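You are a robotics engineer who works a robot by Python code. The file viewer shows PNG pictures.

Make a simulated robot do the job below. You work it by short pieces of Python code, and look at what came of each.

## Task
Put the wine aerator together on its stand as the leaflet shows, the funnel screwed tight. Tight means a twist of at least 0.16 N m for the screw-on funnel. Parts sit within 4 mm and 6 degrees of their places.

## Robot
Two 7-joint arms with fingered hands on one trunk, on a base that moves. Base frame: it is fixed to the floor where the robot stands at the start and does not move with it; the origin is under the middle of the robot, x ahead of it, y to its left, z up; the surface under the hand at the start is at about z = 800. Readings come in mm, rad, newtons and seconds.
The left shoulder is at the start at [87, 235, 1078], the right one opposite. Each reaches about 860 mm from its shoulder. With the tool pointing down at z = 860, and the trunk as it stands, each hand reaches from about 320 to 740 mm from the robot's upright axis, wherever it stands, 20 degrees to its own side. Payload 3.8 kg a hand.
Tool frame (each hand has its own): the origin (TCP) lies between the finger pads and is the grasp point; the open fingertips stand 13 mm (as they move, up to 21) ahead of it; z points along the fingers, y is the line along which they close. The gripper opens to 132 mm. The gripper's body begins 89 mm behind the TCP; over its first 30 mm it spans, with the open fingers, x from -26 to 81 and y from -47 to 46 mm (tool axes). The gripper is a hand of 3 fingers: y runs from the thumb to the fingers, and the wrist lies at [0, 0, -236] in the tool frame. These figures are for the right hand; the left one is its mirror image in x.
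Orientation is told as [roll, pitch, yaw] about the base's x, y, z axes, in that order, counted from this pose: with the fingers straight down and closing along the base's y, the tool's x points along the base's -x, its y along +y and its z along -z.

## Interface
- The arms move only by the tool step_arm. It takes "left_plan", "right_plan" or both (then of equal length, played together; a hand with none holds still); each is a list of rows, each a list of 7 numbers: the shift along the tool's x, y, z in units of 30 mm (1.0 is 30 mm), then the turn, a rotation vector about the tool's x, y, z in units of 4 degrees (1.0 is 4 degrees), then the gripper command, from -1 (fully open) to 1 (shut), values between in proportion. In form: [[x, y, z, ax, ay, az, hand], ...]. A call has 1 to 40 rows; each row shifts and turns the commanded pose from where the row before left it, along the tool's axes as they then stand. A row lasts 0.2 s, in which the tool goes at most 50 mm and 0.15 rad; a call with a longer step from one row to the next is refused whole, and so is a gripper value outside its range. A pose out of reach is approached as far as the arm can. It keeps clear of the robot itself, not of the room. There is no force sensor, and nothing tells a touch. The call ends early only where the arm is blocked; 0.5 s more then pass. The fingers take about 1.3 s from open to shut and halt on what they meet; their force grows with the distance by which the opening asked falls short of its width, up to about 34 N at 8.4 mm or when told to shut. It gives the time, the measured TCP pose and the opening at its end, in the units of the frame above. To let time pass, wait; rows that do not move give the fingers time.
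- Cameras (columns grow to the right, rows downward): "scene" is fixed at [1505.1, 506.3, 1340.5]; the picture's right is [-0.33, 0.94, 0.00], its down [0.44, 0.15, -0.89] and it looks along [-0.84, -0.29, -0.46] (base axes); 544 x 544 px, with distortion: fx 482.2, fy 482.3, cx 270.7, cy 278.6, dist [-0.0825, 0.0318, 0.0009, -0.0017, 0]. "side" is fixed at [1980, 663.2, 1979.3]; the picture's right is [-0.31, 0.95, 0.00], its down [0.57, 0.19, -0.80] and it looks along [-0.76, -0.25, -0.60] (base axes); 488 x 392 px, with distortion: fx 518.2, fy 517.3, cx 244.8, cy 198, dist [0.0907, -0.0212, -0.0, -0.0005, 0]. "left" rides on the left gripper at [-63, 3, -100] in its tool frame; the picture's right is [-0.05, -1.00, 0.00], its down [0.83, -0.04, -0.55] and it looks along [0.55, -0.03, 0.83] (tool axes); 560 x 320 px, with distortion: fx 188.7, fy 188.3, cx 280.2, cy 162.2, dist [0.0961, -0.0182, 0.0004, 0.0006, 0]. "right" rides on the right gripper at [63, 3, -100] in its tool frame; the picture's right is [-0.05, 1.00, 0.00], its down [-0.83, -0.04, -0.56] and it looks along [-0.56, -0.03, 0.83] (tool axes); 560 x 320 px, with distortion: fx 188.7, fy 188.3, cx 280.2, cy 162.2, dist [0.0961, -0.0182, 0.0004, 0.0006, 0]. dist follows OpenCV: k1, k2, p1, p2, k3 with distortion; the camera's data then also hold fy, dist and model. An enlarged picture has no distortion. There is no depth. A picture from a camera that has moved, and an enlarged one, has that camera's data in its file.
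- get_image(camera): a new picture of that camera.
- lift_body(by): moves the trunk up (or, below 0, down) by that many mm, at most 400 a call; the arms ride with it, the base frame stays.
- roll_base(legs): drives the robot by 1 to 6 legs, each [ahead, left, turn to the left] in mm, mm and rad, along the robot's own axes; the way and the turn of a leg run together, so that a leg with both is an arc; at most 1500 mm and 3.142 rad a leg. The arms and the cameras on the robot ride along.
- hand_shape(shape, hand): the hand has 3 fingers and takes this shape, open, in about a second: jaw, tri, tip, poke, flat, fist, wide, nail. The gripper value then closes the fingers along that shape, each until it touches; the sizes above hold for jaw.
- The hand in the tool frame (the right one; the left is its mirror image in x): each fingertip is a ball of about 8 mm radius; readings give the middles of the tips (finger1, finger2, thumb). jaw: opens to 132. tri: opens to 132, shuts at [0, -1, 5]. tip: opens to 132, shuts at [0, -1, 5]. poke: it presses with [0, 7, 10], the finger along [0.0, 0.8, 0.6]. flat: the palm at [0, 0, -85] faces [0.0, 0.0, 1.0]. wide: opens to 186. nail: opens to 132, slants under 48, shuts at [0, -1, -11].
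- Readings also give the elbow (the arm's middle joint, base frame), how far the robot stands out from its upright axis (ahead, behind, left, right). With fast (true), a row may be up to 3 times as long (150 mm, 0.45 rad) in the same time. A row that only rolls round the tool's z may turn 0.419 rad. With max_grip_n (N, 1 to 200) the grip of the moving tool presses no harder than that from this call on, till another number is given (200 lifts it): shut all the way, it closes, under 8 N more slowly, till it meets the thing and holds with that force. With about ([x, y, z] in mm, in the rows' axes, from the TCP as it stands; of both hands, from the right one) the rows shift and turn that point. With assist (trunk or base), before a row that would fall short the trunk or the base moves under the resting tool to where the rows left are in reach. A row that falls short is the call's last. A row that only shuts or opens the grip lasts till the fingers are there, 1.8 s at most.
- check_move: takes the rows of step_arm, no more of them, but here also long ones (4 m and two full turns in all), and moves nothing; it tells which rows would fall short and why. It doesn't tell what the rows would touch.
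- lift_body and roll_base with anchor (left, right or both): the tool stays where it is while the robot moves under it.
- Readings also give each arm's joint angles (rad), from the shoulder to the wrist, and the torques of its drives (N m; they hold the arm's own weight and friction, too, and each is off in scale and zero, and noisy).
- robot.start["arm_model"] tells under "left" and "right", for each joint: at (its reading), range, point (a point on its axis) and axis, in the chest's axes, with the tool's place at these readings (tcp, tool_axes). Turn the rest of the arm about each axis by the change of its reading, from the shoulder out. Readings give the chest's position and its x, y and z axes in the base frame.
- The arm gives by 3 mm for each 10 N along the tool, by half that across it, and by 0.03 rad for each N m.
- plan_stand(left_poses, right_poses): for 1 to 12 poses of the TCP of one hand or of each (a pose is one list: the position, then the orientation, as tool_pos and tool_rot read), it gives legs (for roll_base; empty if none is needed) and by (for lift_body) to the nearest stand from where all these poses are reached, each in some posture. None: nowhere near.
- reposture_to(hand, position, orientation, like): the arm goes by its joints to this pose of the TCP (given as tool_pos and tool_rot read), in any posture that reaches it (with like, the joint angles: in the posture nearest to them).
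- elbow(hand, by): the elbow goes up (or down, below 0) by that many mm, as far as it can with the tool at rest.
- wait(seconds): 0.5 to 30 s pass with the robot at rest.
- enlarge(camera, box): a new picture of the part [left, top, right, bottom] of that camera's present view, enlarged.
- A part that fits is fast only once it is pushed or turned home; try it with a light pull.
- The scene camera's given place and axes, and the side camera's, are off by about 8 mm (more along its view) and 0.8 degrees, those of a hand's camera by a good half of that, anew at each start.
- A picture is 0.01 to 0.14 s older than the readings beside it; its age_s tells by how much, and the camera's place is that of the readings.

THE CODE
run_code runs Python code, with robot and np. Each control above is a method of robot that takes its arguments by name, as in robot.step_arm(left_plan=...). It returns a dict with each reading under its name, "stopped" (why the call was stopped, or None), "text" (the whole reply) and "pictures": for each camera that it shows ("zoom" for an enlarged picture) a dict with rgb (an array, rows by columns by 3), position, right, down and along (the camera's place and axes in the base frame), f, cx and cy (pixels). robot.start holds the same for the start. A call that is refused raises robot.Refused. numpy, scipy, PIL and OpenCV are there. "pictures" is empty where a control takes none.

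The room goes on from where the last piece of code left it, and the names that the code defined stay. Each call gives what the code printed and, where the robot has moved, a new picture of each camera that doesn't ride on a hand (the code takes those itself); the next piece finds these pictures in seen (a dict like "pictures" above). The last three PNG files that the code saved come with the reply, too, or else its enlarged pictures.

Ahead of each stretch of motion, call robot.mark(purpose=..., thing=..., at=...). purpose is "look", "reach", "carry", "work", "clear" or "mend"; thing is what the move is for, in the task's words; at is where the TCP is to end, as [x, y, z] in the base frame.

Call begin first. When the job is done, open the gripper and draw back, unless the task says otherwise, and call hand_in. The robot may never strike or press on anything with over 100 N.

Request:
begin()

```text
The code runs in /workdir/runs/start0.
clock: 0.0
left_tool_pos: [518.7, 313.8, 1019.2]
left_tool_rot: [0.0, 0.0, 0.001]
left_gripper_width: 131.9
left_shape: jaw
left_fingertips: [[-11.5, 73.8, 5.3], [12.4, 74.2, 5.1], [0.6, -74.7, 4.4]]
left_joint angles: [1.808, 1.346, -0.777, 1.609, -1.431, 2.011, -0.827]
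left_joint torques: [12.75, 4.69, 5.66, -0.68, -0.15, 0.27, 0.04]
left_elbow: [299.5, 475.0, 1126.4]
right_tool_pos: [294.3, -74.0, 1121.3]
right_tool_rot: [0.0, -0.001, 0.001]
right_gripper_width: 131.8
right_shape: jaw
right_fingertips: [[12.4, 73.8, 4.9], [-12.2, 73.5, 5.5], [0.2, -75.0, 4.5]]
right_joint angles: [2.292, 0.876, -0.712, 2.04, -0.864, 2.011, -2.761]
right_joint torques: [15.21, 4.03, 3.58, -1.69, 0.0, 0.03, -0.03]
right_elbow: [369.7, -324.6, 1213.0]
trunk travel left (down, up): [-375.0, 107.0]
robot x, y, heading: [-1.9, 0.5, -0.0]
stands out: [606.0, 280.0, 547.0, 396.0]
chest position: [40.5, -0.1, 1074.0]
chest axes: [[0.8929, 0.0, -0.4503], [0.0, 1.0, 0.0], [0.4503, 0.0, 0.8929]]
at 0 s; pictures: scene, side
```

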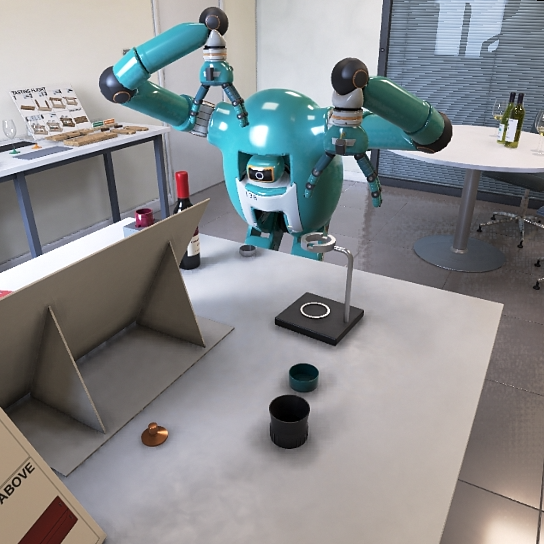

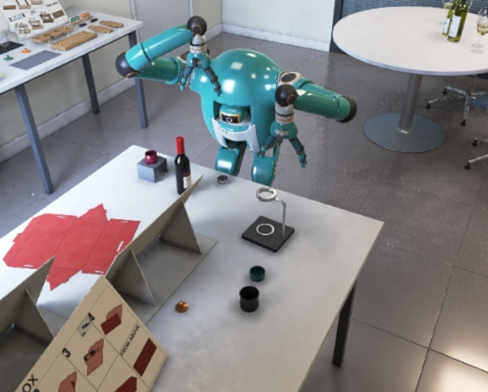

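```python
from PIL import Image
import json
def save(p,name):
    Image.fromarray(np.asarray(p['rgb']).astype(np.uint8)).save(name)
print(robot.start.keys())
print(robot.start['arm_model'])
for c in ['left','right']:
    r=robot.get_image(camera=c)
    p=r['pictures'][c]
    print({k:v for k,v in p.items() if k!='rgb'})
    im=Image.fromarray(p['rgb']).resize((1120,640),Image.LANCZOS); im.save(c+'.png')
print(r['text'])
```

```text
dict_keys(['stopped', 'text', 'clock', 'left_tool_pos', 'left_tool_rot', 'left_gripper_width', 'left_shape', 'left_fingertips', 'left_joint angles', 'left_joint torques', 'left_elbow', 'right_tool_pos', 'right_tool_rot', 'right_gripper_width', 'right_shape', 'right_fingertips', 'right_joint angles', 'right_joint torques', 'right_elbow', 'trunk travel left (down, up)', 'robot x, y, heading', 'stands out', 'chest position', 'chest axes', 'pictures', 'arm_model'])
{'left': {'at': [1.80799, 1.346, -0.7772, 1.60972, -1.43134, 2.00992, -0.82676], 'range': [[-1.15192, 2.96706], [-0.40143, 2.56563], [-2.56563, 2.56563], [0.03491, 2.51327], [-2.86234, 2.86234], [-2.00713, 2.00713], [-3.00197, 3.00197]], 'point': [[20.0, 173.9, 0.0], [39.8, 235.5, 24.1], [86.9, 312.1, 59.7], [209.3, 473.6, 163.3], [262.6, 438.0, 239.7], [344.2, 313.9, 377.2], [369.0, 313.9, 328.1]], 'axis': [[0.0, -0.9553, -0.2955], [-0.2349, -0.2873, 0.9286], [-0.487, -0.792, -0.3682], [0.7645, -0.1826, -0.6183], [-0.4032, 0.6129, -0.6795], [0.6044, 0.7359, 0.3052], [-0.4506, -0.0002, 0.8928]], 'slides': [False, False, False, False, False, False, False], 'tcp': [450.7, 314.0, 166.2], 'tool_axes': [[-0.8928, -0.0003, -0.4506], [-0.0003, 1.0, 0.0], [0.4506, 0.0002, -0.8928]]}, 'right': {'at': [2.29162, 0.87633, -0.71244, 2.04029, -0.86429, 2.00992, -2.76111], 'range': [[-1.15192, 2.96706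], [-0.40143, 2.56563], [-2.56563, 2.56563], [0.03491, 2.51327], [-2.86234, 2.86234], [-2.00713, 2.00713], [-3.00197, 3.00197]], 'point': [[20.0, -173.9, 0.0], [35.3, -232.9, 32.3], [96.3, -267.5, 99.1], [231.6, -325.5, 272.6], [198.2, -244.8, 320.6], [98.7, -74.7, 366.8], [123.5, -74.7, 317.7]], 'axis': [[0.0, -0.9553, 0.2955], [0.6599, -0.222, -0.7178], [0.6299, -0.3572, 0.6897], [-0.7413, -0.5415, 0.3966], [-0.4918, 0.8403, 0.2282], [-0.8287, -0.3712, -0.4189], [0.451, 0.0003, -0.8925]], 'slides': [False, False, False, False, False, False, False], 'tcp': [205.3, -74.6, 155.9], 'tool_axes': [[-0.8925, 0.0001, -0.451], [0.0, 1.0, 0.0003], [0.451, 0.0003, -0.8925]]}}
{'position': array([ 579.5,  318.1, 1120. ]), 'right': array([ 5.280e-02, -9.986e-01, -2.000e-04]), 'down': array([-0.8298, -0.044 ,  0.5564]), 'along': array([-0.5557, -0.0292, -0.8309]), 'f': 188.7, 'cx': 280.2, 'cy': 162.2, 'fy': 188.3, 'dist': array([ 0.0961, -0.0182,  0.0004,  0.0006,  0.    ]), 'model': 'radial', 'age_s': 0.108}
{'position': array([ 233.2,  -71.1, 1222.3]), 'right': array([ 0.0508,  0.9987, -0.0013]), 'down': array([ 0.8302, -0.0415,  0.5559]), 'along': array([ 0.5552, -0.0293, -0.8312]), 'f': 188.7, 'cx': 280.2, 'cy': 162.2, 'fy': 188.3, 'dist': array([ 0.0961, -0.0182,  0.0004,  0.0006,  0.    ]), 'model': 'radial', 'age_s': 0.137}
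taken
at 0 s; pictures: left.png, right.png
```

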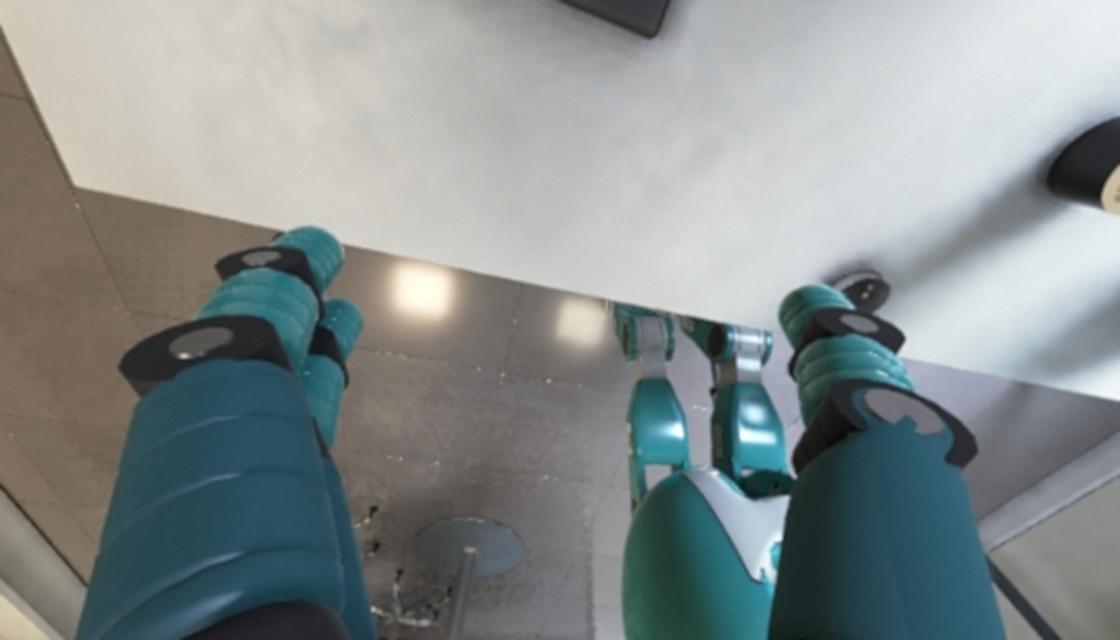

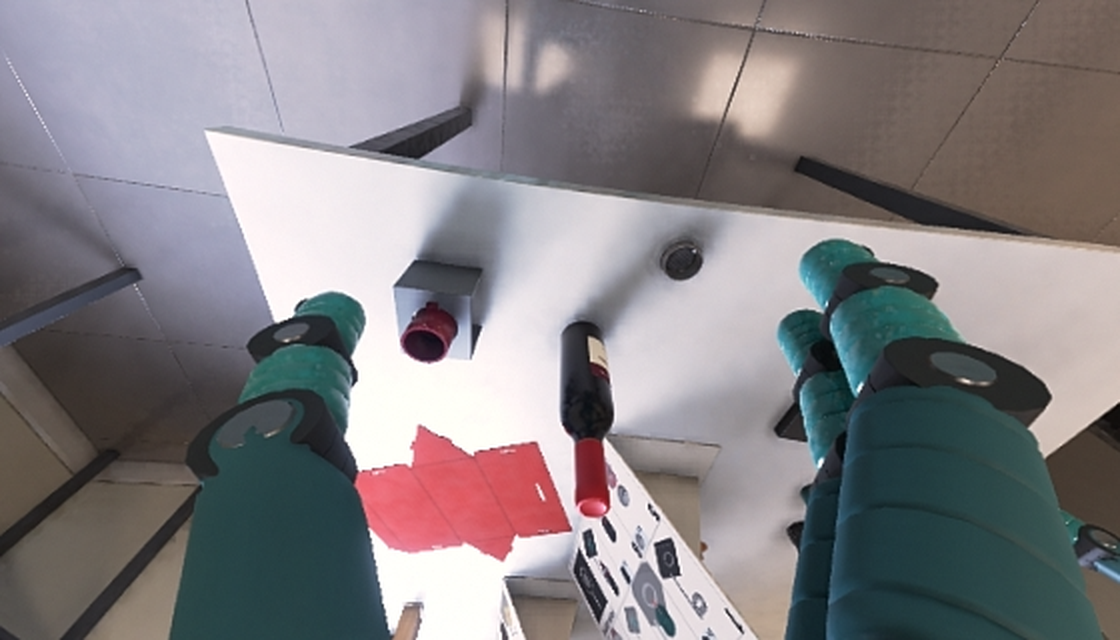

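```python
def zoom(cam,box,name):
    r=robot.enlarge(camera=cam,box=box)
    p=r['pictures']['zoom']
    Image.fromarray(p['rgb']).save(name)
    print(name,p['rgb'].shape,{k:v for k,v in p.items() if k!='rgb'})
    return p
z1=zoom('right',[270,215,390,320],'z1.png')
z2=zoom('scene',[250,215,380,350],'z2.png')
z3=zoom('scene',[240,340,350,460],'z3.png')
```

```text
z1.png (318, 560, 3) {'position': array([ 233.2,  -71.1, 1222.3]), 'right': array([ 0.0508,  0.9987, -0.0013]), 'down': array([ 0.8302, -0.0415,  0.5559]), 'along': array([ 0.5552, -0.0293, -0.8312]), 'f': 607.0, 'cx': 125.7, 'cy': -164.3, 'age_s': 0.137}
z2.png (544, 544, 3) {'position': array([1505.1,  506.3, 1340.5]), 'right': array([-0.3302,  0.9439,  0.    ]), 'down': array([ 0.4358,  0.1525, -0.887 ]), 'along': array([-0.8373, -0.2929, -0.4617]), 'f': 1931.2, 'cx': 92.9, 'cy': 256.2, 'age_s': 0.116}
z3.png (544, 544, 3) {'position': array([1505.1,  506.3, 1340.5]), 'right': array([-0.3302,  0.9439,  0.    ]), 'down': array([ 0.4358,  0.1525, -0.887 ]), 'along': array([-0.8373, -0.2929, -0.4617]), 'f': 2145.6, 'cx': 161.6, 'cy': -273.5, 'age_s': 0.116}
at 0 s; pictures: z1.png, z2.png, z3.png
```

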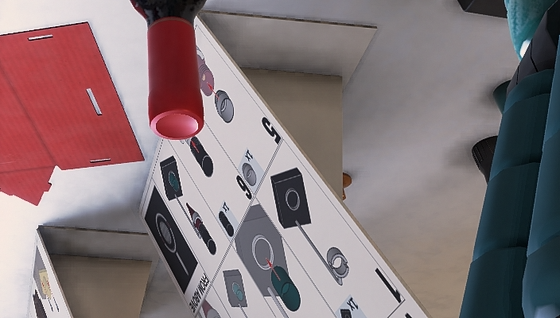

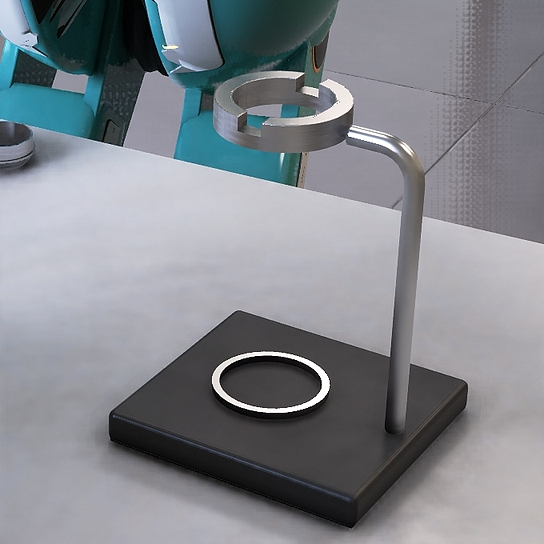

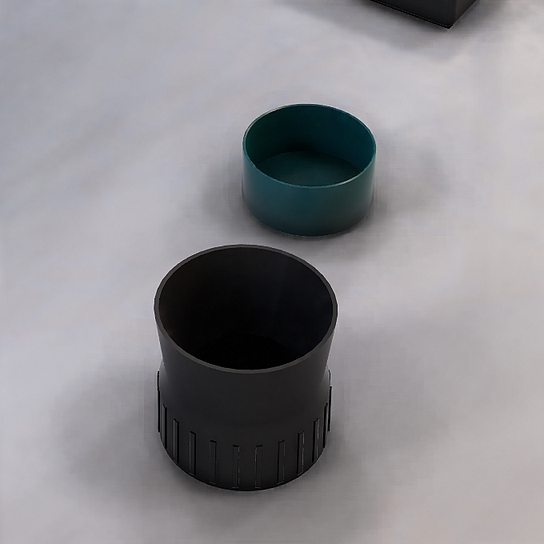

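```python
z4=zoom('scene',[115,165,275,285],'z1.png')
z5=zoom('scene',[115,400,195,470],'z2.png')
z6=zoom('side',[125,125,245,205],'z3.png')
```

```text
z1.png (544, 544, 3) {'position': array([1505.1,  506.3, 1340.5]), 'right': array([-0.3302,  0.9439,  0.    ]), 'down': array([ 0.4358,  0.1525, -0.887 ]), 'along': array([-0.8373, -0.2929, -0.4617]), 'f': 1620.6, 'cx': 529.2, 'cy': 454.5, 'age_s': 0.116}
z2.png (544, 544, 3) {'position': array([1505.1,  506.3, 1340.5]), 'right': array([-0.3302,  0.9439,  0.    ]), 'down': array([ 0.4358,  0.1525, -0.887 ]), 'along': array([-0.8373, -0.2929, -0.4617]), 'f': 3190.4, 'cx': 1047.6, 'cy': -776.3, 'age_s': 0.116}
z3.png (392, 488, 3) {'position': array([1980. ,  663.2, 1979.3]), 'right': array([-0.3121,  0.95  ,  0.    ]), 'down': array([ 0.573 ,  0.1883, -0.7976]), 'along': array([-0.7578, -0.249 , -0.6031]), 'f': 2116.9, 'cx': 486.9, 'cy': 330.6, 'age_s': 0.12}
at 0 s; pictures: z1.png, z2.png, z3.png
```

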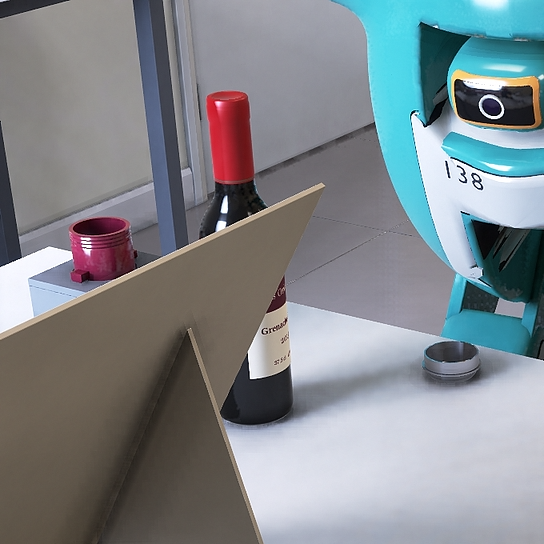

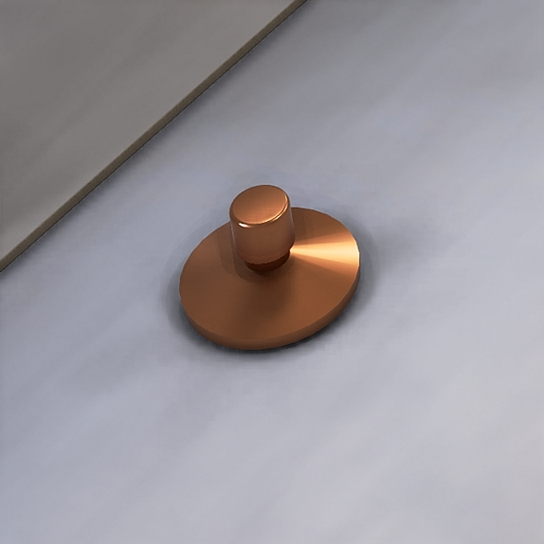

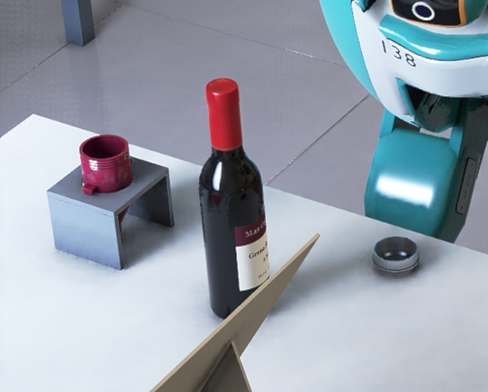

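```python
z7=zoom('right',[185,120,265,190],'z1.png')
z8=zoom('right',[315,110,365,150],'z2.png')
z9=zoom('side',[160,170,310,320],'z3.png')
```

```text
z1.png (318, 560, 3) {'position': array([ 233.2,  -71.1, 1222.3]), 'right': array([ 0.0508,  0.9987, -0.0013]), 'down': array([ 0.8302, -0.0415,  0.5559]), 'along': array([ 0.5552, -0.0293, -0.8312]), 'f': 859.8, 'cx': 526.7, 'cy': 191.6, 'age_s': 0.137}
z2.png (318, 560, 3) {'position': array([ 233.2,  -71.1, 1222.3]), 'right': array([ 0.0508,  0.9987, -0.0013]), 'down': array([ 0.8302, -0.0415,  0.5559]), 'along': array([ 0.5552, -0.0293, -0.8312]), 'f': 1507.5, 'cx': -190.0, 'cy': 413.9, 'age_s': 0.137}
z3.png (392, 488, 3) {'position': array([1980. ,  663.2, 1979.3]), 'right': array([-0.3121,  0.95  ,  0.    ]), 'down': array([ 0.573 ,  0.1883, -0.7976]), 'along': array([-0.7578, -0.249 , -0.6031]), 'f': 1356.0, 'cx': 269.3, 'cy': 73.3, 'age_s': 0.12}
at 0 s; pictures: z1.png, z2.png, z3.png
```

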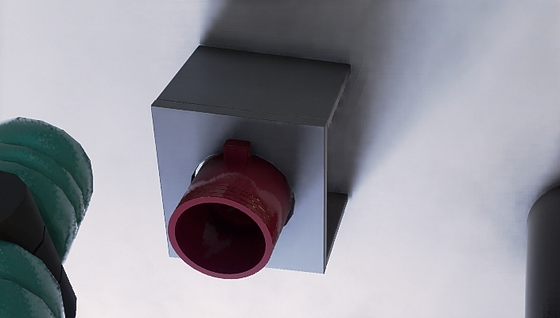

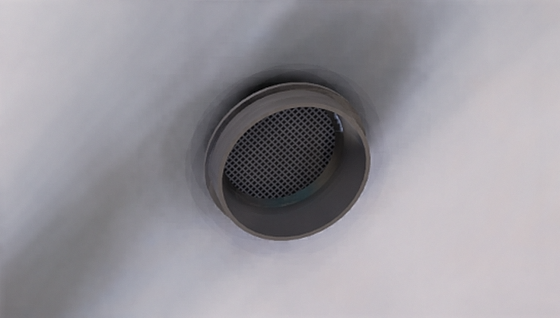

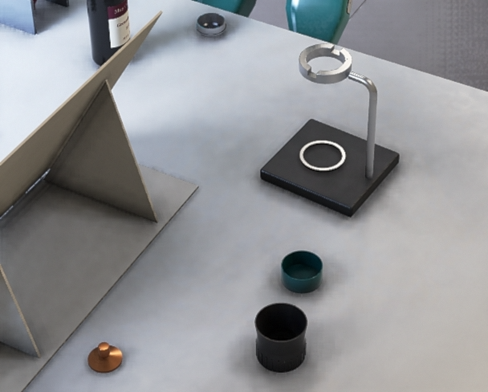

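```python
import cv2
from scipy.spatial.transform import Rotation as Rot
np.set_printoptions(precision=2,suppress=True,linewidth=150)
def ray(p,u,v):
    f=p['f']; fy=p.get('fy',f)
    if 'dist' in p and p['dist'] is not None:
        K=np.array([[f,0,p['cx']],[0,fy,p['cy']],[0,0,1.]])
        x,y=cv2.undistortPointsIter(np.array([[[u,v]]],float),K,np.array(p['dist'],float),None,None,(3,100,1e-9))[0,0]
    else:
        x=(u-p['cx'])/f; y=(v-p['cy'])/fy
    d=x*np.array(p['right'])+y*np.array(p['down'])+np.array(p['along'])
    return np.array(p['position'],float),d/np.linalg.norm(d)
def proj(p,X):
    X=np.atleast_2d(np.array(X,float))-np.array(p['position'])
    x=X@np.array(p['right']);y=X@np.array(p['down']);z=X@np.array(p['along'])
    x=x/z;y=y/z
    if 'dist' in p and p['dist'] is not None:
        k1,k2,p1,p2,k3=p['dist'];r2=x*x+y*y
        s=1+k1*r2+k2*r2*r2+k3*r2**3
        x,y=x*s+2*p1*x*y+p2*(r2+2*x*x),y*s+p1*(r2+2*y*y)+2*p2*x*y
    return np.c_[p['cx']+p['f']*x,p['cy']+p.get('fy',p['f'])*y]
def onz(p,u,v,z):
    o,d=ray(p,u,v); return o+d*(z-o[2])/d[2]
def tri(*obs):
    A=np.zeros((3,3));b=np.zeros(3);rs=[]
    for p,u,v in obs:
        o,d=ray(p,u,v);M=np.eye(3)-np.outer(d,d);A+=M;b+=M@o;rs.append((o,M))
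    X=np.linalg.solve(A,b)
    return X,[round(float(np.linalg.norm(M@(X-o))),1) for o,M in rs]
S=robot.start['pictures']['scene'];D=robot.start['pictures']['side']
R0=robot.get_image(camera='right')['pictures']['right'];L0=robot.get_image(camera='left')['pictures']['left']
print('ring',tri((z2,284,99),(z9,325,59)))
print('base ring',tri((z2,270,381),(z9,323,155)))
print('cup',tri((z3,309,145),(z9,302,264)))
print('funnel',tri((z3,246,307),(z9,281,321)))
print('knob',tri((z5,259,204),(z9,104,347)))
print('sieve',tri((z4,451,351),(z6,395,248),(z8,295,172)))
print('body',tri((z4,100,227),(z6,104,146),(z7,220,237)))
print('bottle',tri((z4,228,97),(z6,222,86),(z1,177,124)))
print('board corner',tri((z4,323,184),(z6,318,234)))
print('table corner',tri((S,503,304),(D,384,222),(L0,37,93)))
print('table corner',tri((D,134,145),(R0,103,65)))
print('board base',tri((S,235,327),(z9,198,186),(z1,377,27)))
for uv in [(0,298),(65,474),(48,305),(104,431),(0,408),(105,536)]:
    print(uv,onz(S,*uv,800))
```

```text
ring (array([685.06, 312.09, 987.82]), [2.2, 2.2])
base ring (array([686.89, 313.18, 834.67]), [1.6, 1.6])
cup (array([873.08, 342.55, 822.98]), [2.0, 2.0])
funnel (array([977.88, 349.85, 835.28]), [2.0, 2.0])
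knob (array([1067.39,  169.22,  824.29]), [0.4, 0.4])
sieve (array([423.93,  60.34, 821.56]), [3.6, 2.7, 1.4])
body (array([ 462.01, -221.31,  904.9 ]), [2.1, 3.5, 3.0])
bottle (array([ 534.06,  -55.88, 1041.8 ]), [3.4, 3.7, 4.3])
board corner (array([ 764.46,  130.73, 1072.45]), [1.3, 1.3])
table corner (array([470.41, 691.21, 796.22]), [7.1, 3.9, 3.4])
table corner (array([ 276.37, -408.44,  796.12]), [4.0, 4.0])
board base (array([762.79, 166.81, 806.51]), [3.9, 1.2, 3.1])
(0, 298) [ 820.97 -392.33  800.  ]
(65, 474) [1171.05   88.3   800.  ]
(48, 305) [ 808.38 -262.64  800.  ]
(104, 431) [1083.67   89.77  800.  ]
(0, 408) [1101.15 -102.05  800.  ]
(105, 536) [1230.26  197.26  800.  ]
at 0 s; pictures: none, as the robot has not moved
```

```python
ex=np.array([0.984,-0.176,0]);ey=np.array([0.176,0.984,0]);ez=np.array([0,0,1.])
print(onz(z1,377,27,803),onz(R0,304,219,803),onz(R0,285,282,803))
def rect(p,O,a,b,W,H,s=2.5):
    uu,vv=np.meshgrid(np.arange(int(W*s))/s,np.arange(int(H*s))/s)
    X=O+uu.reshape(-1,1)*a+vv.reshape(-1,1)*b
    q=proj(p,X).astype(np.float32)
    return cv2.remap(p['rgb'],q[:,0].reshape(uu.shape),q[:,1].reshape(uu.shape),cv2.INTER_CUBIC)
top=np.array([764.,128,1074])
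bdir=-0.5*ey-0.866*ez
za=zoom('right',[275,220,335,275],'z2.png')
zb=zoom('right',[275,265,385,320],'z3.png')
o=top+ex*450-bdir*20
ims=[rect(p,o,-ex,bdir,480,360,2.2) for p in (z1,za,zb)]
im=ims[0].copy()
for i in ims[1:]:
    m=cv2.erode((i.sum(2)>0).astype(np.uint8),np.ones((7,7)))>0; im[m]=i[m]
Image.fromarray(im).save('z1.png')
```

```text
[768.31 165.89 803.  ] [743.23 -18.84 803.  ] [1147.41  -97.21  803.  ]
z2.png (318, 560, 3) {'position': array([ 233.2,  -71.1, 1222.3]), 'right': array([ 0.05,  1.  , -0.  ]), 'down': array([ 0.83, -0.04,  0.56]), 'along': array([ 0.56, -0.03, -0.83]), 'f': 1140.0, 'cx': 132.7, 'cy': -344.5, 'age_s': 0.137}
z3.png (318, 560, 3) {'position': array([ 233.2,  -71.1, 1222.3]), 'right': array([ 0.05,  1.  , -0.  ]), 'down': array([ 0.83, -0.04,  0.56]), 'along': array([ 0.56, -0.03, -0.83]), 'f': 1006.2, 'cx': 27.1, 'cy': -502.7, 'age_s': 0.137}
at 0 s; pictures: z2.png, z3.png, z1.png
```

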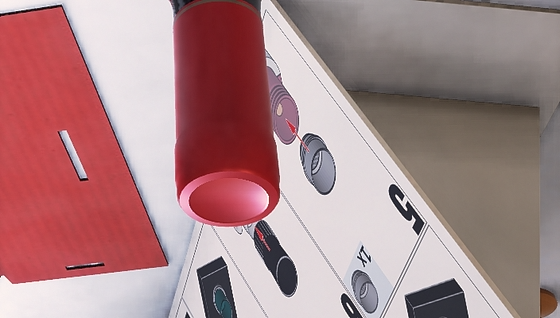

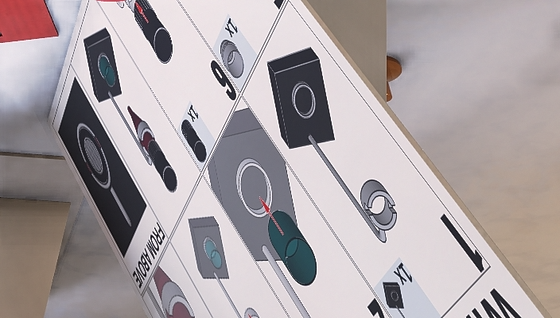

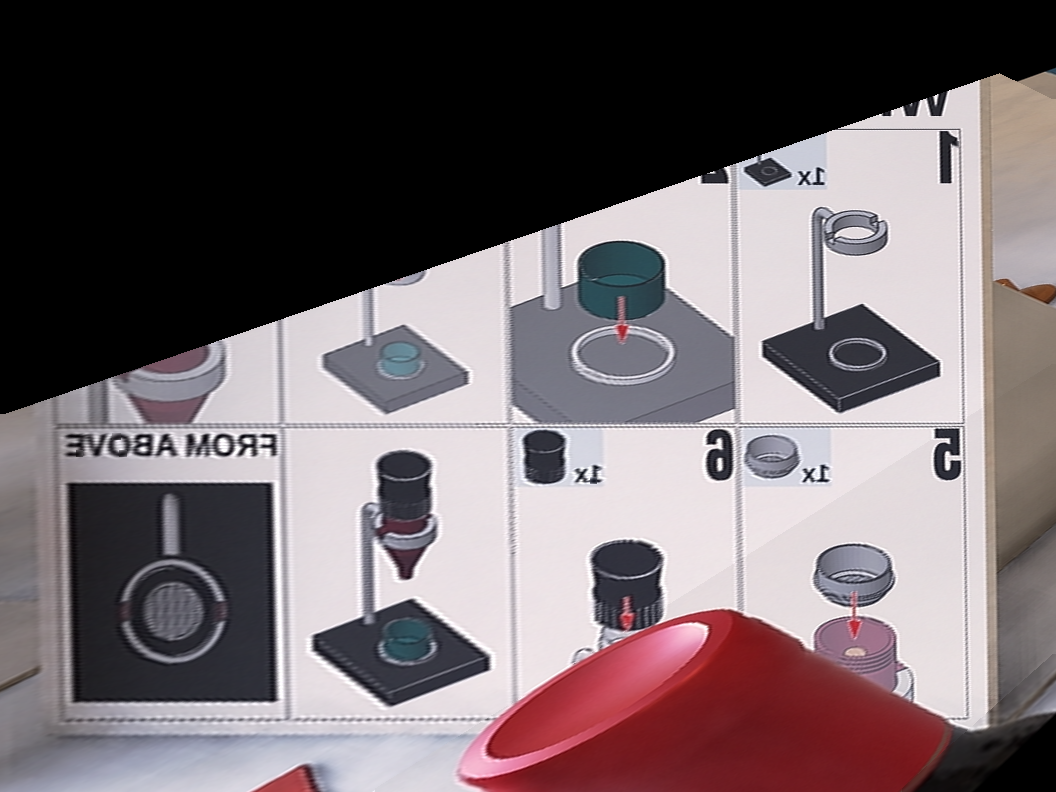

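```python
za=zoom('scene',[290,50,410,220],'z1.png')
zb=zoom('scene',[160,0,280,150],'z2.png')
zc=zoom('side',[190,60,330,200],'z3.png')
for nm,P in [('cup',[890,345,820,0,0,0]),('cup tilt',[890,345,820,0,-0.6,0]),('funnel',[1000,350,840,0,0,0]),('diff',[1067,169,820,0,0,0]),('ring',[687,313,1060,0,0,0])]:
    r=robot.plan_stand(left_poses=[P]); print(nm,r['text'])
```

```text
z1.png (544, 544, 3) {'position': array([1505.1,  506.3, 1340.5]), 'right': array([-0.33,  0.94,  0.  ]), 'down': array([ 0.44,  0.15, -0.89]), 'along': array([-0.84, -0.29, -0.46]), 'f': 1490.9, 'cx': 20.6, 'cy': 725.3, 'age_s': 0.116}
z2.png (544, 544, 3) {'position': array([1505.1,  506.3, 1340.5]), 'right': array([-0.33,  0.94,  0.  ]), 'down': array([ 0.44,  0.15, -0.89]), 'along': array([-0.84, -0.29, -0.46]), 'f': 1665.7, 'cx': 451.2, 'cy': 991.2, 'age_s': 0.116}
z3.png (392, 488, 3) {'position': array([1980. ,  663.2, 1979.3]), 'right': array([-0.31,  0.95,  0.  ]), 'down': array([ 0.57,  0.19, -0.8 ]), 'along': array([-0.76, -0.25, -0.6 ]), 'f': 1456.1, 'cx': 201.4, 'cy': 386.0, 'age_s': 0.12}
cup legs: [[225.0, 75.0, 0.0], [0.0, 0.0, -0.524]]
by: 0.0
cup tilt legs: [[225.0, 0.0, 0.0]]
by: 0.0
funnel legs: [[300.0, 225.0, 0.0], [0.0, 0.0, -0.524]]
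by: 0.0
diff legs: [[825.0, 750.0, 0.0], [0.0, 0.0, -1.571]]
by: 0.0
ring legs: [[150.0, 75.0, 0.0]]
by: 0.0
at 0 s; pictures: scene, side, z1.png, z2.png, z3.png
```

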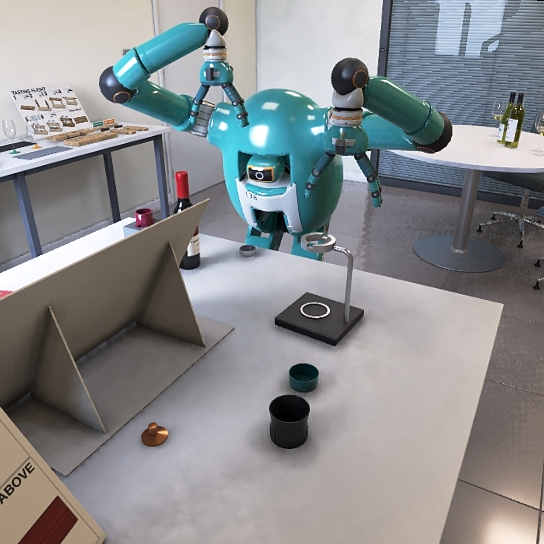

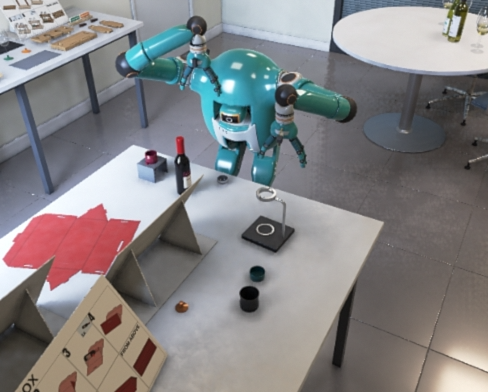

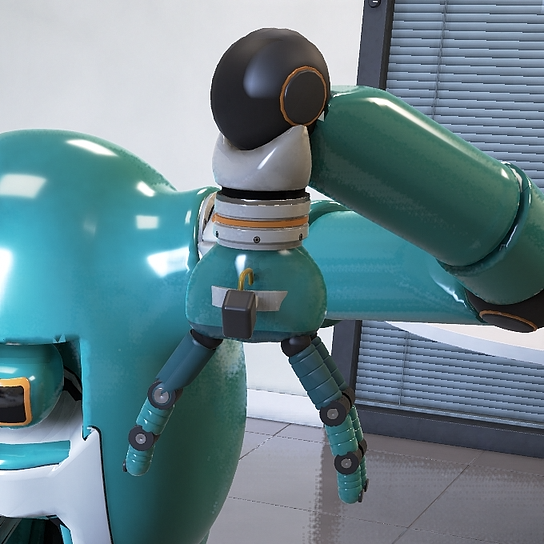

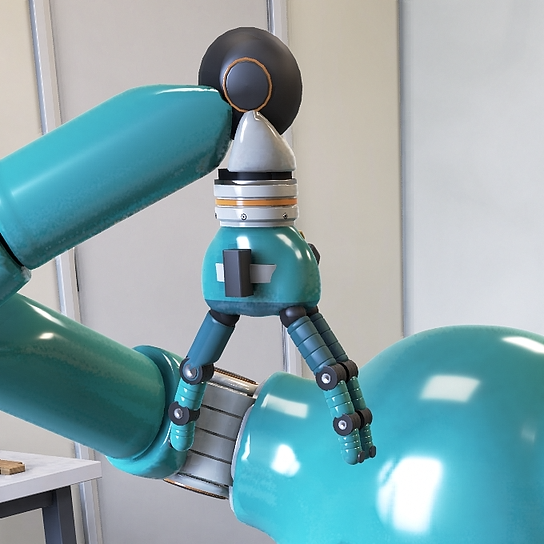

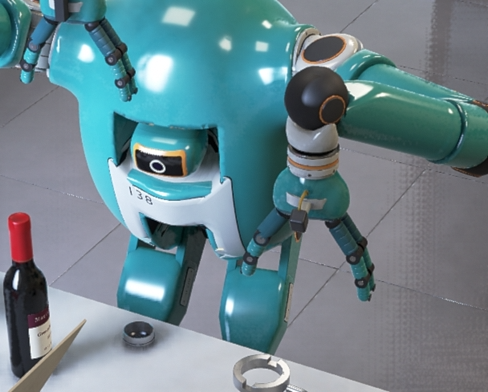

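```python
def Rtool(rpy):
    return Rot.from_euler('xyz',rpy).as_matrix()@np.diag([-1.,1,-1])
def rpy_of(R):
    return Rot.from_matrix(R@np.diag([-1.,1,-1])).as_euler('xyz')
st=robot.start
for h,p in (('left',za),('right',zb)):
    T=np.array(st[h+'_tool_pos']);R=Rtool(st[h+'_tool_rot'])
    pts=[T+R@np.array(t) for t in st[h+'_fingertips']]+[T+R@np.array([0,0,-236.])]
    print(h,proj(p,pts), proj(zc,pts))
zl=zoom('left',[290,130,420,320],'z1.png')
zl2=zoom('left',[400,115,470,175],'z2.png')
zd=zoom('scene',[200,90,360,270],'z3.png')
```

```text
left [[332.96 497.18]
 [338.93 486.23]
 [124.71 468.16]
 [253.55 104.84]] [[360.11 292.23]
 [364.94 281.82]
 [244.67 265.79]
 [312.22  95.35]]
right [[354.38 453.98]
 [341.7  460.16]
 [172.94 445.06]
 [241.81  97.37]] [[127.4   83.55]
 [120.79  91.53]
 [ 22.7   72.21]
 [ 63.3  -96.71]]
z1.png (318, 560, 3) {'position': array([ 579.5,  318.1, 1120. ]), 'right': array([ 0.05, -1.  , -0.  ]), 'down': array([-0.83, -0.04,  0.56]), 'along': array([-0.56, -0.03, -0.83]), 'f': 329.6, 'cx': 155.2, 'cy': 56.1, 'age_s': 0.108}
z2.png (318, 560, 3) {'position': array([ 579.5,  318.1, 1120. ]), 'right': array([ 0.05, -1.  , -0.  ]), 'down': array([-0.83, -0.04,  0.56]), 'along': array([-0.56, -0.03, -0.83]), 'f': 1036.6, 'cx': -522.8, 'cy': 250.1, 'age_s': 0.108}
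z3.png (544, 544, 3) {'position': array([1505.1,  506.3, 1340.5]), 'right': array([-0.33,  0.94,  0.  ]), 'down': array([ 0.44,  0.15, -0.89]), 'along': array([-0.84, -0.29, -0.46]), 'f': 1432.1, 'cx': 243.2, 'cy': 569.4, 'age_s': 0.116}
at 0 s; pictures: z1.png, z2.png, z3.png
```

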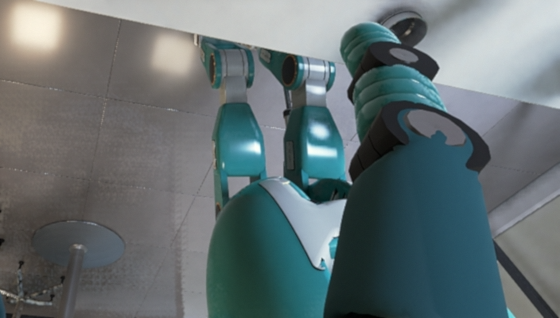

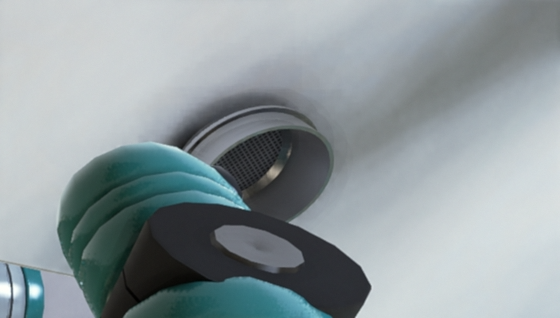

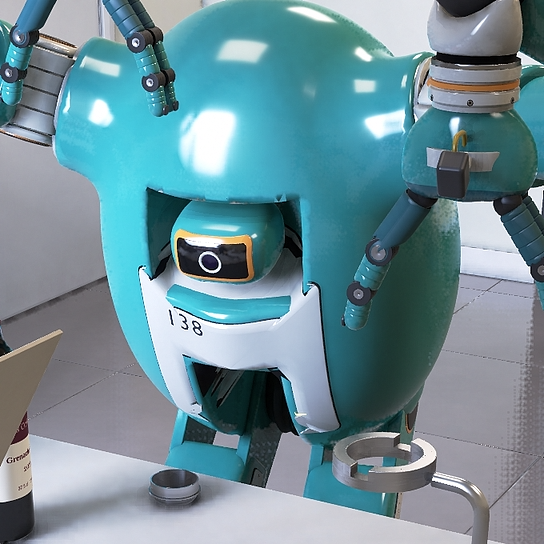

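```python
from scipy.spatial.transform import Slerp
from scipy.interpolate import CubicSpline, PchipInterpolator
last=robot.start
cmd={h:dict(p=np.array(st[h+'_tool_pos'],float),R=Rtool(st[h+'_tool_rot']),g=-1.0) for h in ('left','right')}
def meas(h,r=None):
    r=r or last
    return np.array(r[h+'_tool_pos'],float),Rtool(r[h+'_tool_rot'])
def G(w): return float(np.clip(1-w/66.,-1,1))
def RR(yaw=0,pitch=0,roll=0):
    # degrees; pitch>0 tilts the fingers towards the heading 'yaw'
    return Rtool(np.radians([roll,-pitch,yaw]))
def traj(h,wps,vmax=38.,wmax=0.11,n=None,start=None):
    c=start or cmd[h]
    P=[c['p']];Rs=[c['R']];Gs=[c['g']]
    for w in wps:
        P.append(np.array(w[0],float) if w[0] is not None else P[-1]);Rs.append(w[1] if len(w)>1 and w[1] is not None else Rs[-1]);Gs.append(w[2] if len(w)>2 and w[2] is not None else Gs[-1])
    P=np.array(P)
    d=[max(np.linalg.norm(P[i+1]-P[i])/vmax,Rot.from_matrix(Rs[i].T@Rs[i+1]).magnitude()/wmax,1e-3) for i in range(len(P)-1)]
    s=np.r_[0,np.cumsum(d)]
    fp=PchipInterpolator(s,P) if len(P)>2 else (lambda t:P[0]+np.outer(t/s[-1],P[1]-P[0]))
    sl=Slerp(s,Rot.from_matrix(np.array(Rs)))
    N=n or max(2,int(np.ceil(s[-1]+2)))
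    while True:
        k=np.arange(N)+0.5; ramp=min(2.5,N/2)
        v=np.minimum(1,np.minimum(k/ramp,(N-k)/ramp)); t=np.cumsum(v)/v.sum()*s[-1]; t[-1]=s[-1]; t=np.minimum(t,s[-1])
        pp=fp(t);rr=sl(t).as_matrix();gg=np.interp(t,s,Gs)
        stp=np.linalg.norm(np.diff(np.vstack([P[0],pp]),axis=0),axis=1).max()
        if n or stp<48: break
        N+=1
    return [dict(p=pp[i],R=rr[i],g=float(gg[i])) for i in range(N)]
def rows_of(c,tr):
    rows=[];p,R=c['p'],c['R']
    for w in tr:
        d=R.T@(w['p']-p)/30.;a=np.degrees(Rot.from_matrix(R.T@w['R']).as_rotvec())/4
        rows.append([*map(float,d),*map(float,a),float(np.clip(w['g'],-1,1))]);p,R=w['p'],w['R']
    return rows
def report(r,hs=('left','right')):
    print('t',r['clock'],'stopped',r['stopped'])
    for h in hs:
        p,R=meas(h,r)
        print(h,p,np.degrees(rpy_of(R)),'w',r[h+'_gripper_width'],'err',p-cmd[h]['p'],np.degrees(Rot.from_matrix(R@cmd[h]['R'].T).as_rotvec()),'\n   q',r[h+'_joint angles'],'tau',r[h+'_joint torques'],'elb',r[h+'_elbow'])
def play(trs,quiet=False,**kw):
    global last
    n=max(len(t) for t in trs.values())
    trs={h:t+[t[-1]]*(n-len(t)) for h,t in trs.items()}
    for i in range(0,n,40):
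        r=robot.step_arm(**{h+'_plan':rows_of(cmd[h],t[i:i+40]) for h,t in trs.items()},**kw)
        last=r
        for h,t in trs.items(): cmd[h]=dict(t[min(i+39,n-1)])
        if r['stopped']:
            print('STOPPED',r['text']);break
    if not quiet: report(r,list(trs))
    return r
def check(trs):
    n=max(len(t) for t in trs.values())
    trs={h:t+[t[-1]]*(n-len(t)) for h,t in trs.items()}
    return robot.check_move(**{h+'_plan':rows_of(cmd[h],t) for h,t in trs.items()})['text']
print(RR(20,20))
t1=traj('right',[((430,-225,1080),RR(14,20),G(110))])
print(len(t1),check({'right':t1}))
t2=traj('right',[((462,-221,960),RR(-8,0),G(85)),((462,-221,897),None,None)],start=t1[-1])
print(check({'right':t1+t2}))
```

```text
[[-0.88 -0.34  0.32]
 [-0.32  0.94  0.12]
 [-0.34  0.   -0.94]]
8 right hand would fall short: row 3, 4, 5, 6, 7, 8 (row 3: joint 6, 7 at its end (1 is at the shoulder); short by 7.0 mm and 0.017 rad; another posture of the arm reaches the last pose; with assist the robot looks for a place from which the rows are in reach)
right fingertips at the last pose, as now bent (base frame): [[403.0, -156.0, 1071.0], [425.0, -151.0, 1079.0], [449.0, -298.0, 1076.0]]
right hand would fall short: row 3, 4, 5, 6, 7, 8 (row 3: joint 6, 7 at its end (1 is at the shoulder); short by 7.0 mm and 0.017 rad; another posture of the arm reaches the last pose; with assist the robot looks for a place from which the rows are in reach)
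right fingertips at the last pose, as now bent (base frame): [[460.0, -147.0, 892.0], [484.0, -150.0, 892.0], [451.0, -296.0, 893.0]]
at 0 s; pictures: scene, side
```

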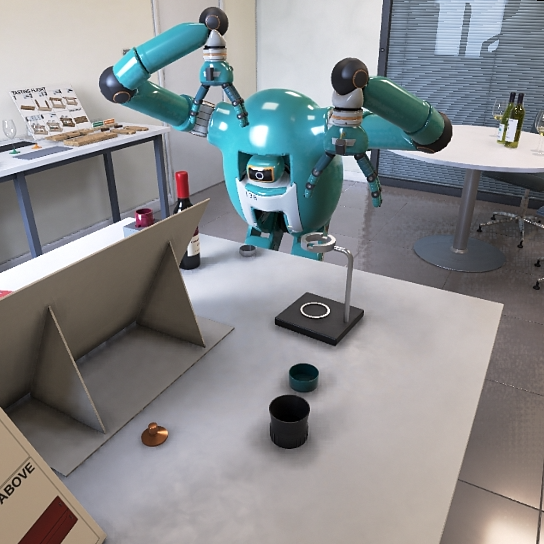

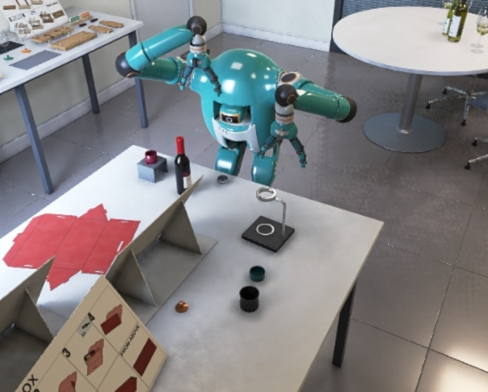

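```python
from scipy.optimize import least_squares
AM=robot.start['arm_model']
def chest_of(r): return np.array(r['chest position'],float),np.array(r['chest axes'],float).T
def fk_c(h,q):
    m=AM[h];R=np.eye(3);t=np.zeros(3);pts=[]
    for i in range(7):
        a=np.array(m['axis'][i]);a=a/np.linalg.norm(a);p=np.array(m['point'][i])
        pts.append(R@p+t)
        Ri=Rot.from_rotvec(a*(q[i]-m['at'][i])).as_matrix()
        t=t+R@(p-Ri@p);R=R@Ri
    return R@np.array(m['tcp'])+t,R@np.array(m['tool_axes']).T,np.array(pts)
def fk(h,q,ch):
    p,R,pts=fk_c(h,q);return ch[0]+ch[1]@p,ch[1]@R,ch[0]+pts@ch[1].T
ch0=chest_of(st)
for h in ('left','right'):
    p,R,pts=fk(h,st[h+'_joint angles'],ch0);print(p,R,pts)
def ik(h,p,R,ch,q0,w=0.02):
    rg=np.array(AM[h]['range']);mid=rg.mean(1);half=(rg[:,1]-rg[:,0])/2
    def res(q):
        pp,RR_,_=fk(h,q,ch)
        return np.r_[(pp-p)/10,Rot.from_matrix(RR_@R.T).as_rotvec()*20,w*((q-mid)/half)**3*3,w*(q-q0)]
    s=least_squares(res,np.clip(q0,rg[:,0]+1e-3,rg[:,1]-1e-3),bounds=(rg[:,0],rg[:,1]))
    pp,RR_,pts=fk(h,s.x,ch)
    return s.x,np.linalg.norm(pp-p),np.degrees(Rot.from_matrix(RR_@R.T).magnitude()),pts
def chest_at(x,y,hd,ch=None,base=None):
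    ch=ch or ch0;base=base if base is not None else st['robot x, y, heading']
    Rz=Rot.from_euler('z',np.radians(hd)-base[2]).as_matrix()
    return np.array([x,y,0])+Rz@(ch[0]-np.array([base[0],base[1],0])),Rz@ch[1]
q=np.array(st['right_joint angles'])
for p,R in [((430,-225,1080),RR(-10,20)),((430,-225,1080),RR(-20,20,15)),((462,-221,960),RR(-8)),((462,-221,897),RR(-8)),((462,-221,897),RR(-98)),((462,-221,897),RR(-188))]:
    s=ik('right',np.array(p),R,ch0,q);print(p,s[0],round(s[1],1),round(s[2],1),s[3][3])
print(onz(zd,195,410,800),[ (lambda o,d:o+d*(y-o[1])/d[1])(*ray(zd,*uv)) for uv,y in (((195,410),-50),((300,417),50),((228,320),0),((210,262),0),((215,198),0))])
print(tri((zd,195,410),(zc,170,241)),tri((zd,300,417),(zc,225,255)),tri((zd,210,262),(zc,158,166)))
print(tri((zd,300,417),(zl,272,184)),tri((zd,317,287),(zl,319,267),(zc,227,180)))
```

```text
[ 517.63  314.11 1019.53] [[-1. -0. -0.]
 [-0.  1.  0.]
 [ 0.  0. -1.]] [[  58.36  173.8  1064.99]
 [  86.89  235.4  1077.6 ]
 [ 144.98  312.   1088.18]
 [ 300.92  473.5  1125.57]
 [ 382.93  437.97 1169.8 ]
 [ 517.78  313.99 1255.89]
 [ 517.76  313.99 1200.88]]
[ 293.98  -74.83 1120.96] [[-1. -0.  0.]
 [-0.  1. -0.]
 [-0. -0. -1.]] [[  58.36 -174.   1064.99]
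 [  86.56 -233.   1086.95]
 [ 171.11 -267.56 1119.16]
 [ 370.04 -325.48 1213.22]
 [ 361.79 -244.82 1271.15]
 [ 293.66  -74.78 1357.27]
 [ 293.72  -74.82 1302.26]]
(430, -225, 1080) [ 2.04  1.33 -0.72  2.24 -1.35  2.01 -3.  ] 21.2 7.9 [ 304.05 -457.76 1171.03]
(430, -225, 1080) [ 1.7   1.3  -0.28  2.25 -1.4   2.01 -3.  ] 11.7 4.4 [ 300.41 -476.49 1111.  ]
(462, -221, 960) [ 1.69  1.16 -0.69  2.12 -1.46  2.01 -3.  ] 36.6 14.6 [ 335.29 -443.13 1079.44]
(462, -221, 897) [ 1.88  1.29 -1.19  2.22 -1.57  1.65 -3.  ] 31.8 15.8 [ 318.12 -457.66 1123.35]
(462, -221, 897) [ 1.99  1.38 -1.36  2.03 -1.38  1.5  -1.91] 0.0 0.0 [ 298.45 -470.97 1147.09]
(462, -221, 897) [ 2.97 -0.4  -2.57  2.51 -2.75  0.83 -3.  ] 228.3 57.3 [ 206.18   46.84 1204.83]
[202.6   -2.44 800.  ] [array([ 80.83, -50.  , 749.47]), array([ -1.01,  50.  , 723.61]), array([107.2 ,   0.  , 868.39]), array([160.1 ,   0.  , 945.23]), array([ 143.83,    0.  , 1006.37])]
(array([132.64, -12.62, 775.82]), [16.1, 16.1]) (array([152.78,  98.83, 786.81]), [2.1, 2.1]) (array([219.9 ,  20.62, 962.56]), [1.8, 1.8])
(array([ 52.2 ,  69.27, 743.88]), [3.5, 3.5]) (array([196.68, 119.65, 944.66]), [5.9, 4.0, 3.2])
at 0 s; pictures: none, as the robot has not moved
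```

```python
def camnom(h,p,R):
    s=1 if h=='right' else -1
    Tn,Rn=meas(h,st);P0=R0 if h=='right' else L0
    d={k:R@Rn.T@np.array(P0[k]) for k in ('right','down','along')}
    d['position']=p+R@Rn.T@(np.array(P0['position'])-Tn)
    for k in ('f','fy','cx','cy','dist'): d[k]=P0[k]
    return d
corners=np.array([(764,131,1074),(1178,57,1074),(743,-19,803),(1147,-97,803)],float)
def tiltR(yaw,tilt,dirn):
    ax=np.array([np.sin(np.radians(dirn)),-np.cos(np.radians(dirn)),0])
    return Rot.from_rotvec(ax*np.radians(tilt)).as_matrix()@RR(yaw)
for p in [(400,-170,1100),(430,-200,1080),(450,-200,1060)]:
  for yaw in (-20,-35,-50):
    for tilt,dirn in ((25,20),(30,40),(40,40)):
        R=tiltR(yaw,tilt,dirn);c=camnom('right',np.array(p,float),R)
        s=ik('right',np.array(p),R,ch0,q)
        print(p,yaw,tilt,dirn,proj(c,corners).round().astype(int).tolist(),s[0][[3,5,6]],round(s[1],1))
```

```text
(400, -170, 1100) -20 25 20 [[479, 176], [402, 232], [337, 118], [329, 185]] [ 2.26  1.71 -2.95] 0.0
(400, -170, 1100) -20 30 40 [[442, 164], [386, 228], [313, 126], [313, 192]] [ 2.26  1.63 -3.  ] 0.0
(400, -170, 1100) -20 40 40 [[407, 141], [360, 201], [290, 112], [293, 176]] [ 2.37  1.51 -3.  ] 0.0
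(400, -170, 1100) -35 25 20 [[541, 124], [459, 208], [352, 101], [361, 172]] [ 2.26  1.69 -2.69] 0.0
(400, -170, 1100) -35 30 40 [[489, 121], [438, 206], [328, 116], [345, 183]] [ 2.27  1.56 -2.77] 0.0
(400, -170, 1100) -35 40 40 [[438, 105], [400, 183], [301, 109], [320, 171]] [ 2.37  1.44 -2.76] 0.0
(400, -170, 1100) -50 25 20 [[609, 44], [528, 166], [364, 80], [394, 151]] [ 2.26  1.67 -2.44] 0.0
(400, -170, 1100) -50 30 40 [[538, 57], [499, 169], [341, 102], [378, 166]] [ 2.27  1.53 -2.52] 0.0
(400, -170, 1100) -50 40 40 [[467, 56], [443, 153], [312, 102], [348, 160]] [ 2.37  1.39 -2.52] 0.0
(430, -200, 1080) -20 25 20 [[518, 171], [416, 233], [351, 110], [337, 183]] [ 2.22  2.01 -3.  ] 1.4
(430, -200, 1080) -20 30 40 [[472, 155], [398, 226], [324, 118], [320, 189]] [ 2.22  2.01 -3.  ] 4.9
(430, -200, 1080) -20 40 40 [[430, 131], [370, 199], [300, 103], [299, 173]] [ 2.33  2.01 -3.  ] 6.9
(430, -200, 1080) -35 25 20 [[593, 106], [478, 206], [364, 89], [369, 168]] [ 2.23  1.63 -2.84] 0.0
(430, -200, 1080) -35 30 40 [[525, 102], [453, 202], [337, 104], [351, 178]] [ 2.22  1.52 -2.92] 0.0
(430, -200, 1080) -35 40 40 [[465, 87], [411, 178], [309, 96], [326, 166]] [ 2.3   1.45 -2.91] 0.0
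(430, -200, 1080) -50 25 20 [[663, 9], [553, 159], [374, 63], [402, 145]] [ 2.23  1.62 -2.59] 0.0
(430, -200, 1080) -50 30 40 [[581, 22], [518, 161], [348, 87], [384, 160]] [ 2.22  1.47 -2.68] 0.0
(430, -200, 1080) -50 40 40 [[497, 26], [457, 144], [317, 87], [353, 153]] [ 2.31  1.39 -2.67] 0.0
(450, -200, 1060) -20 25 20 [[540, 175], [422, 238], [354, 109], [338, 185]] [ 2.22  2.01 -3.  ] 5.9
(450, -200, 1060) -20 30 40 [[489, 156], [404, 230], [328, 116], [322, 191]] [ 2.22  2.01 -3.  ] 10.3
(450, -200, 1060) -20 40 40 [[445, 131], [375, 201], [304, 102], [301, 175]] [ 2.34  1.87 -3.  ] 12.2
(450, -200, 1060) -35 25 20 [[623, 105], [487, 210], [368, 87], [371, 170]] [ 2.22  1.58 -2.87] 0.0
(450, -200, 1060) -35 30 40 [[549, 98], [461, 204], [340, 102], [354, 180]] [ 2.2   1.46 -2.96] 0.0
(450, -200, 1060) -35 40 40 [[483, 83], [418, 179], [312, 94], [328, 167]] [ 2.29  1.38 -2.95] 0.0
(450, -200, 1060) -50 25 20 [[684, 5], [566, 162], [378, 60], [405, 146]] [ 2.22  1.56 -2.61] 0.0
(450, -200, 1060) -50 30 40 [[610, 10], [530, 162], [351, 84], [387, 161]] [ 2.2   1.42 -2.71] 0.0
(450, -200, 1060) -50 40 40 [[519, 15], [465, 144], [319, 84], [356, 154]] [ 2.29  1.31 -2.7 ] 0.0
at 0 s; pictures: none, as the robot has not moved
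```

```python
p=np.array((395,-170,1100.));R=tiltR(-27,40,52)
print(proj(camnom('right',p,R),corners).round(),ik('right',p,R,ch0,q)[:3])
t1=traj('right',[(p,R,-1)])
txt=check({'right':t1});print(len(t1),txt)
if 'short' not in txt:
    robot.mark(purpose='look',thing='leaflet, on the way to the aerator body',at=p.tolist())
    play({'right':t1})
    R1=robot.get_image(camera='right')['pictures']['right'];st1=last
    Image.fromarray(R1['rgb']).resize((1120,640),Image.LANCZOS).save('right.png')
```

```text
[[416. 139.]
 [384. 211.]
 [293. 132.]
 [308. 195.]] (array([ 1.41,  1.46,  0.  ,  2.3 , -1.2 ,  1.54, -2.92]), np.float64(0.0015711991099517863), np.float64(0.0005801047955544241))
10 every row is in reach
right fingertips at the last pose, as now bent (base frame): [[410.0, -110.0, 1141.0], [431.0, -122.0, 1144.0], [373.0, -222.0, 1049.0]]
t 2.6 stopped None
right [ 395.3 -170.7 1098.6] [ 39.48  -6.99 -29.68] w 131.8 err [ 0.3 -0.7 -1.4] [ 0.03  0.05 -0.15] 
   q [1.4, 1.676, -0.124, 2.316, -1.117, 1.323, -3.012] tau [9.54, 10.68, 3.46, -1.78, -0.12, -0.45, -0.07] elb [196.1, -532.9, 1140.9]
at 3 s; pictures: scene, side, right.png
```

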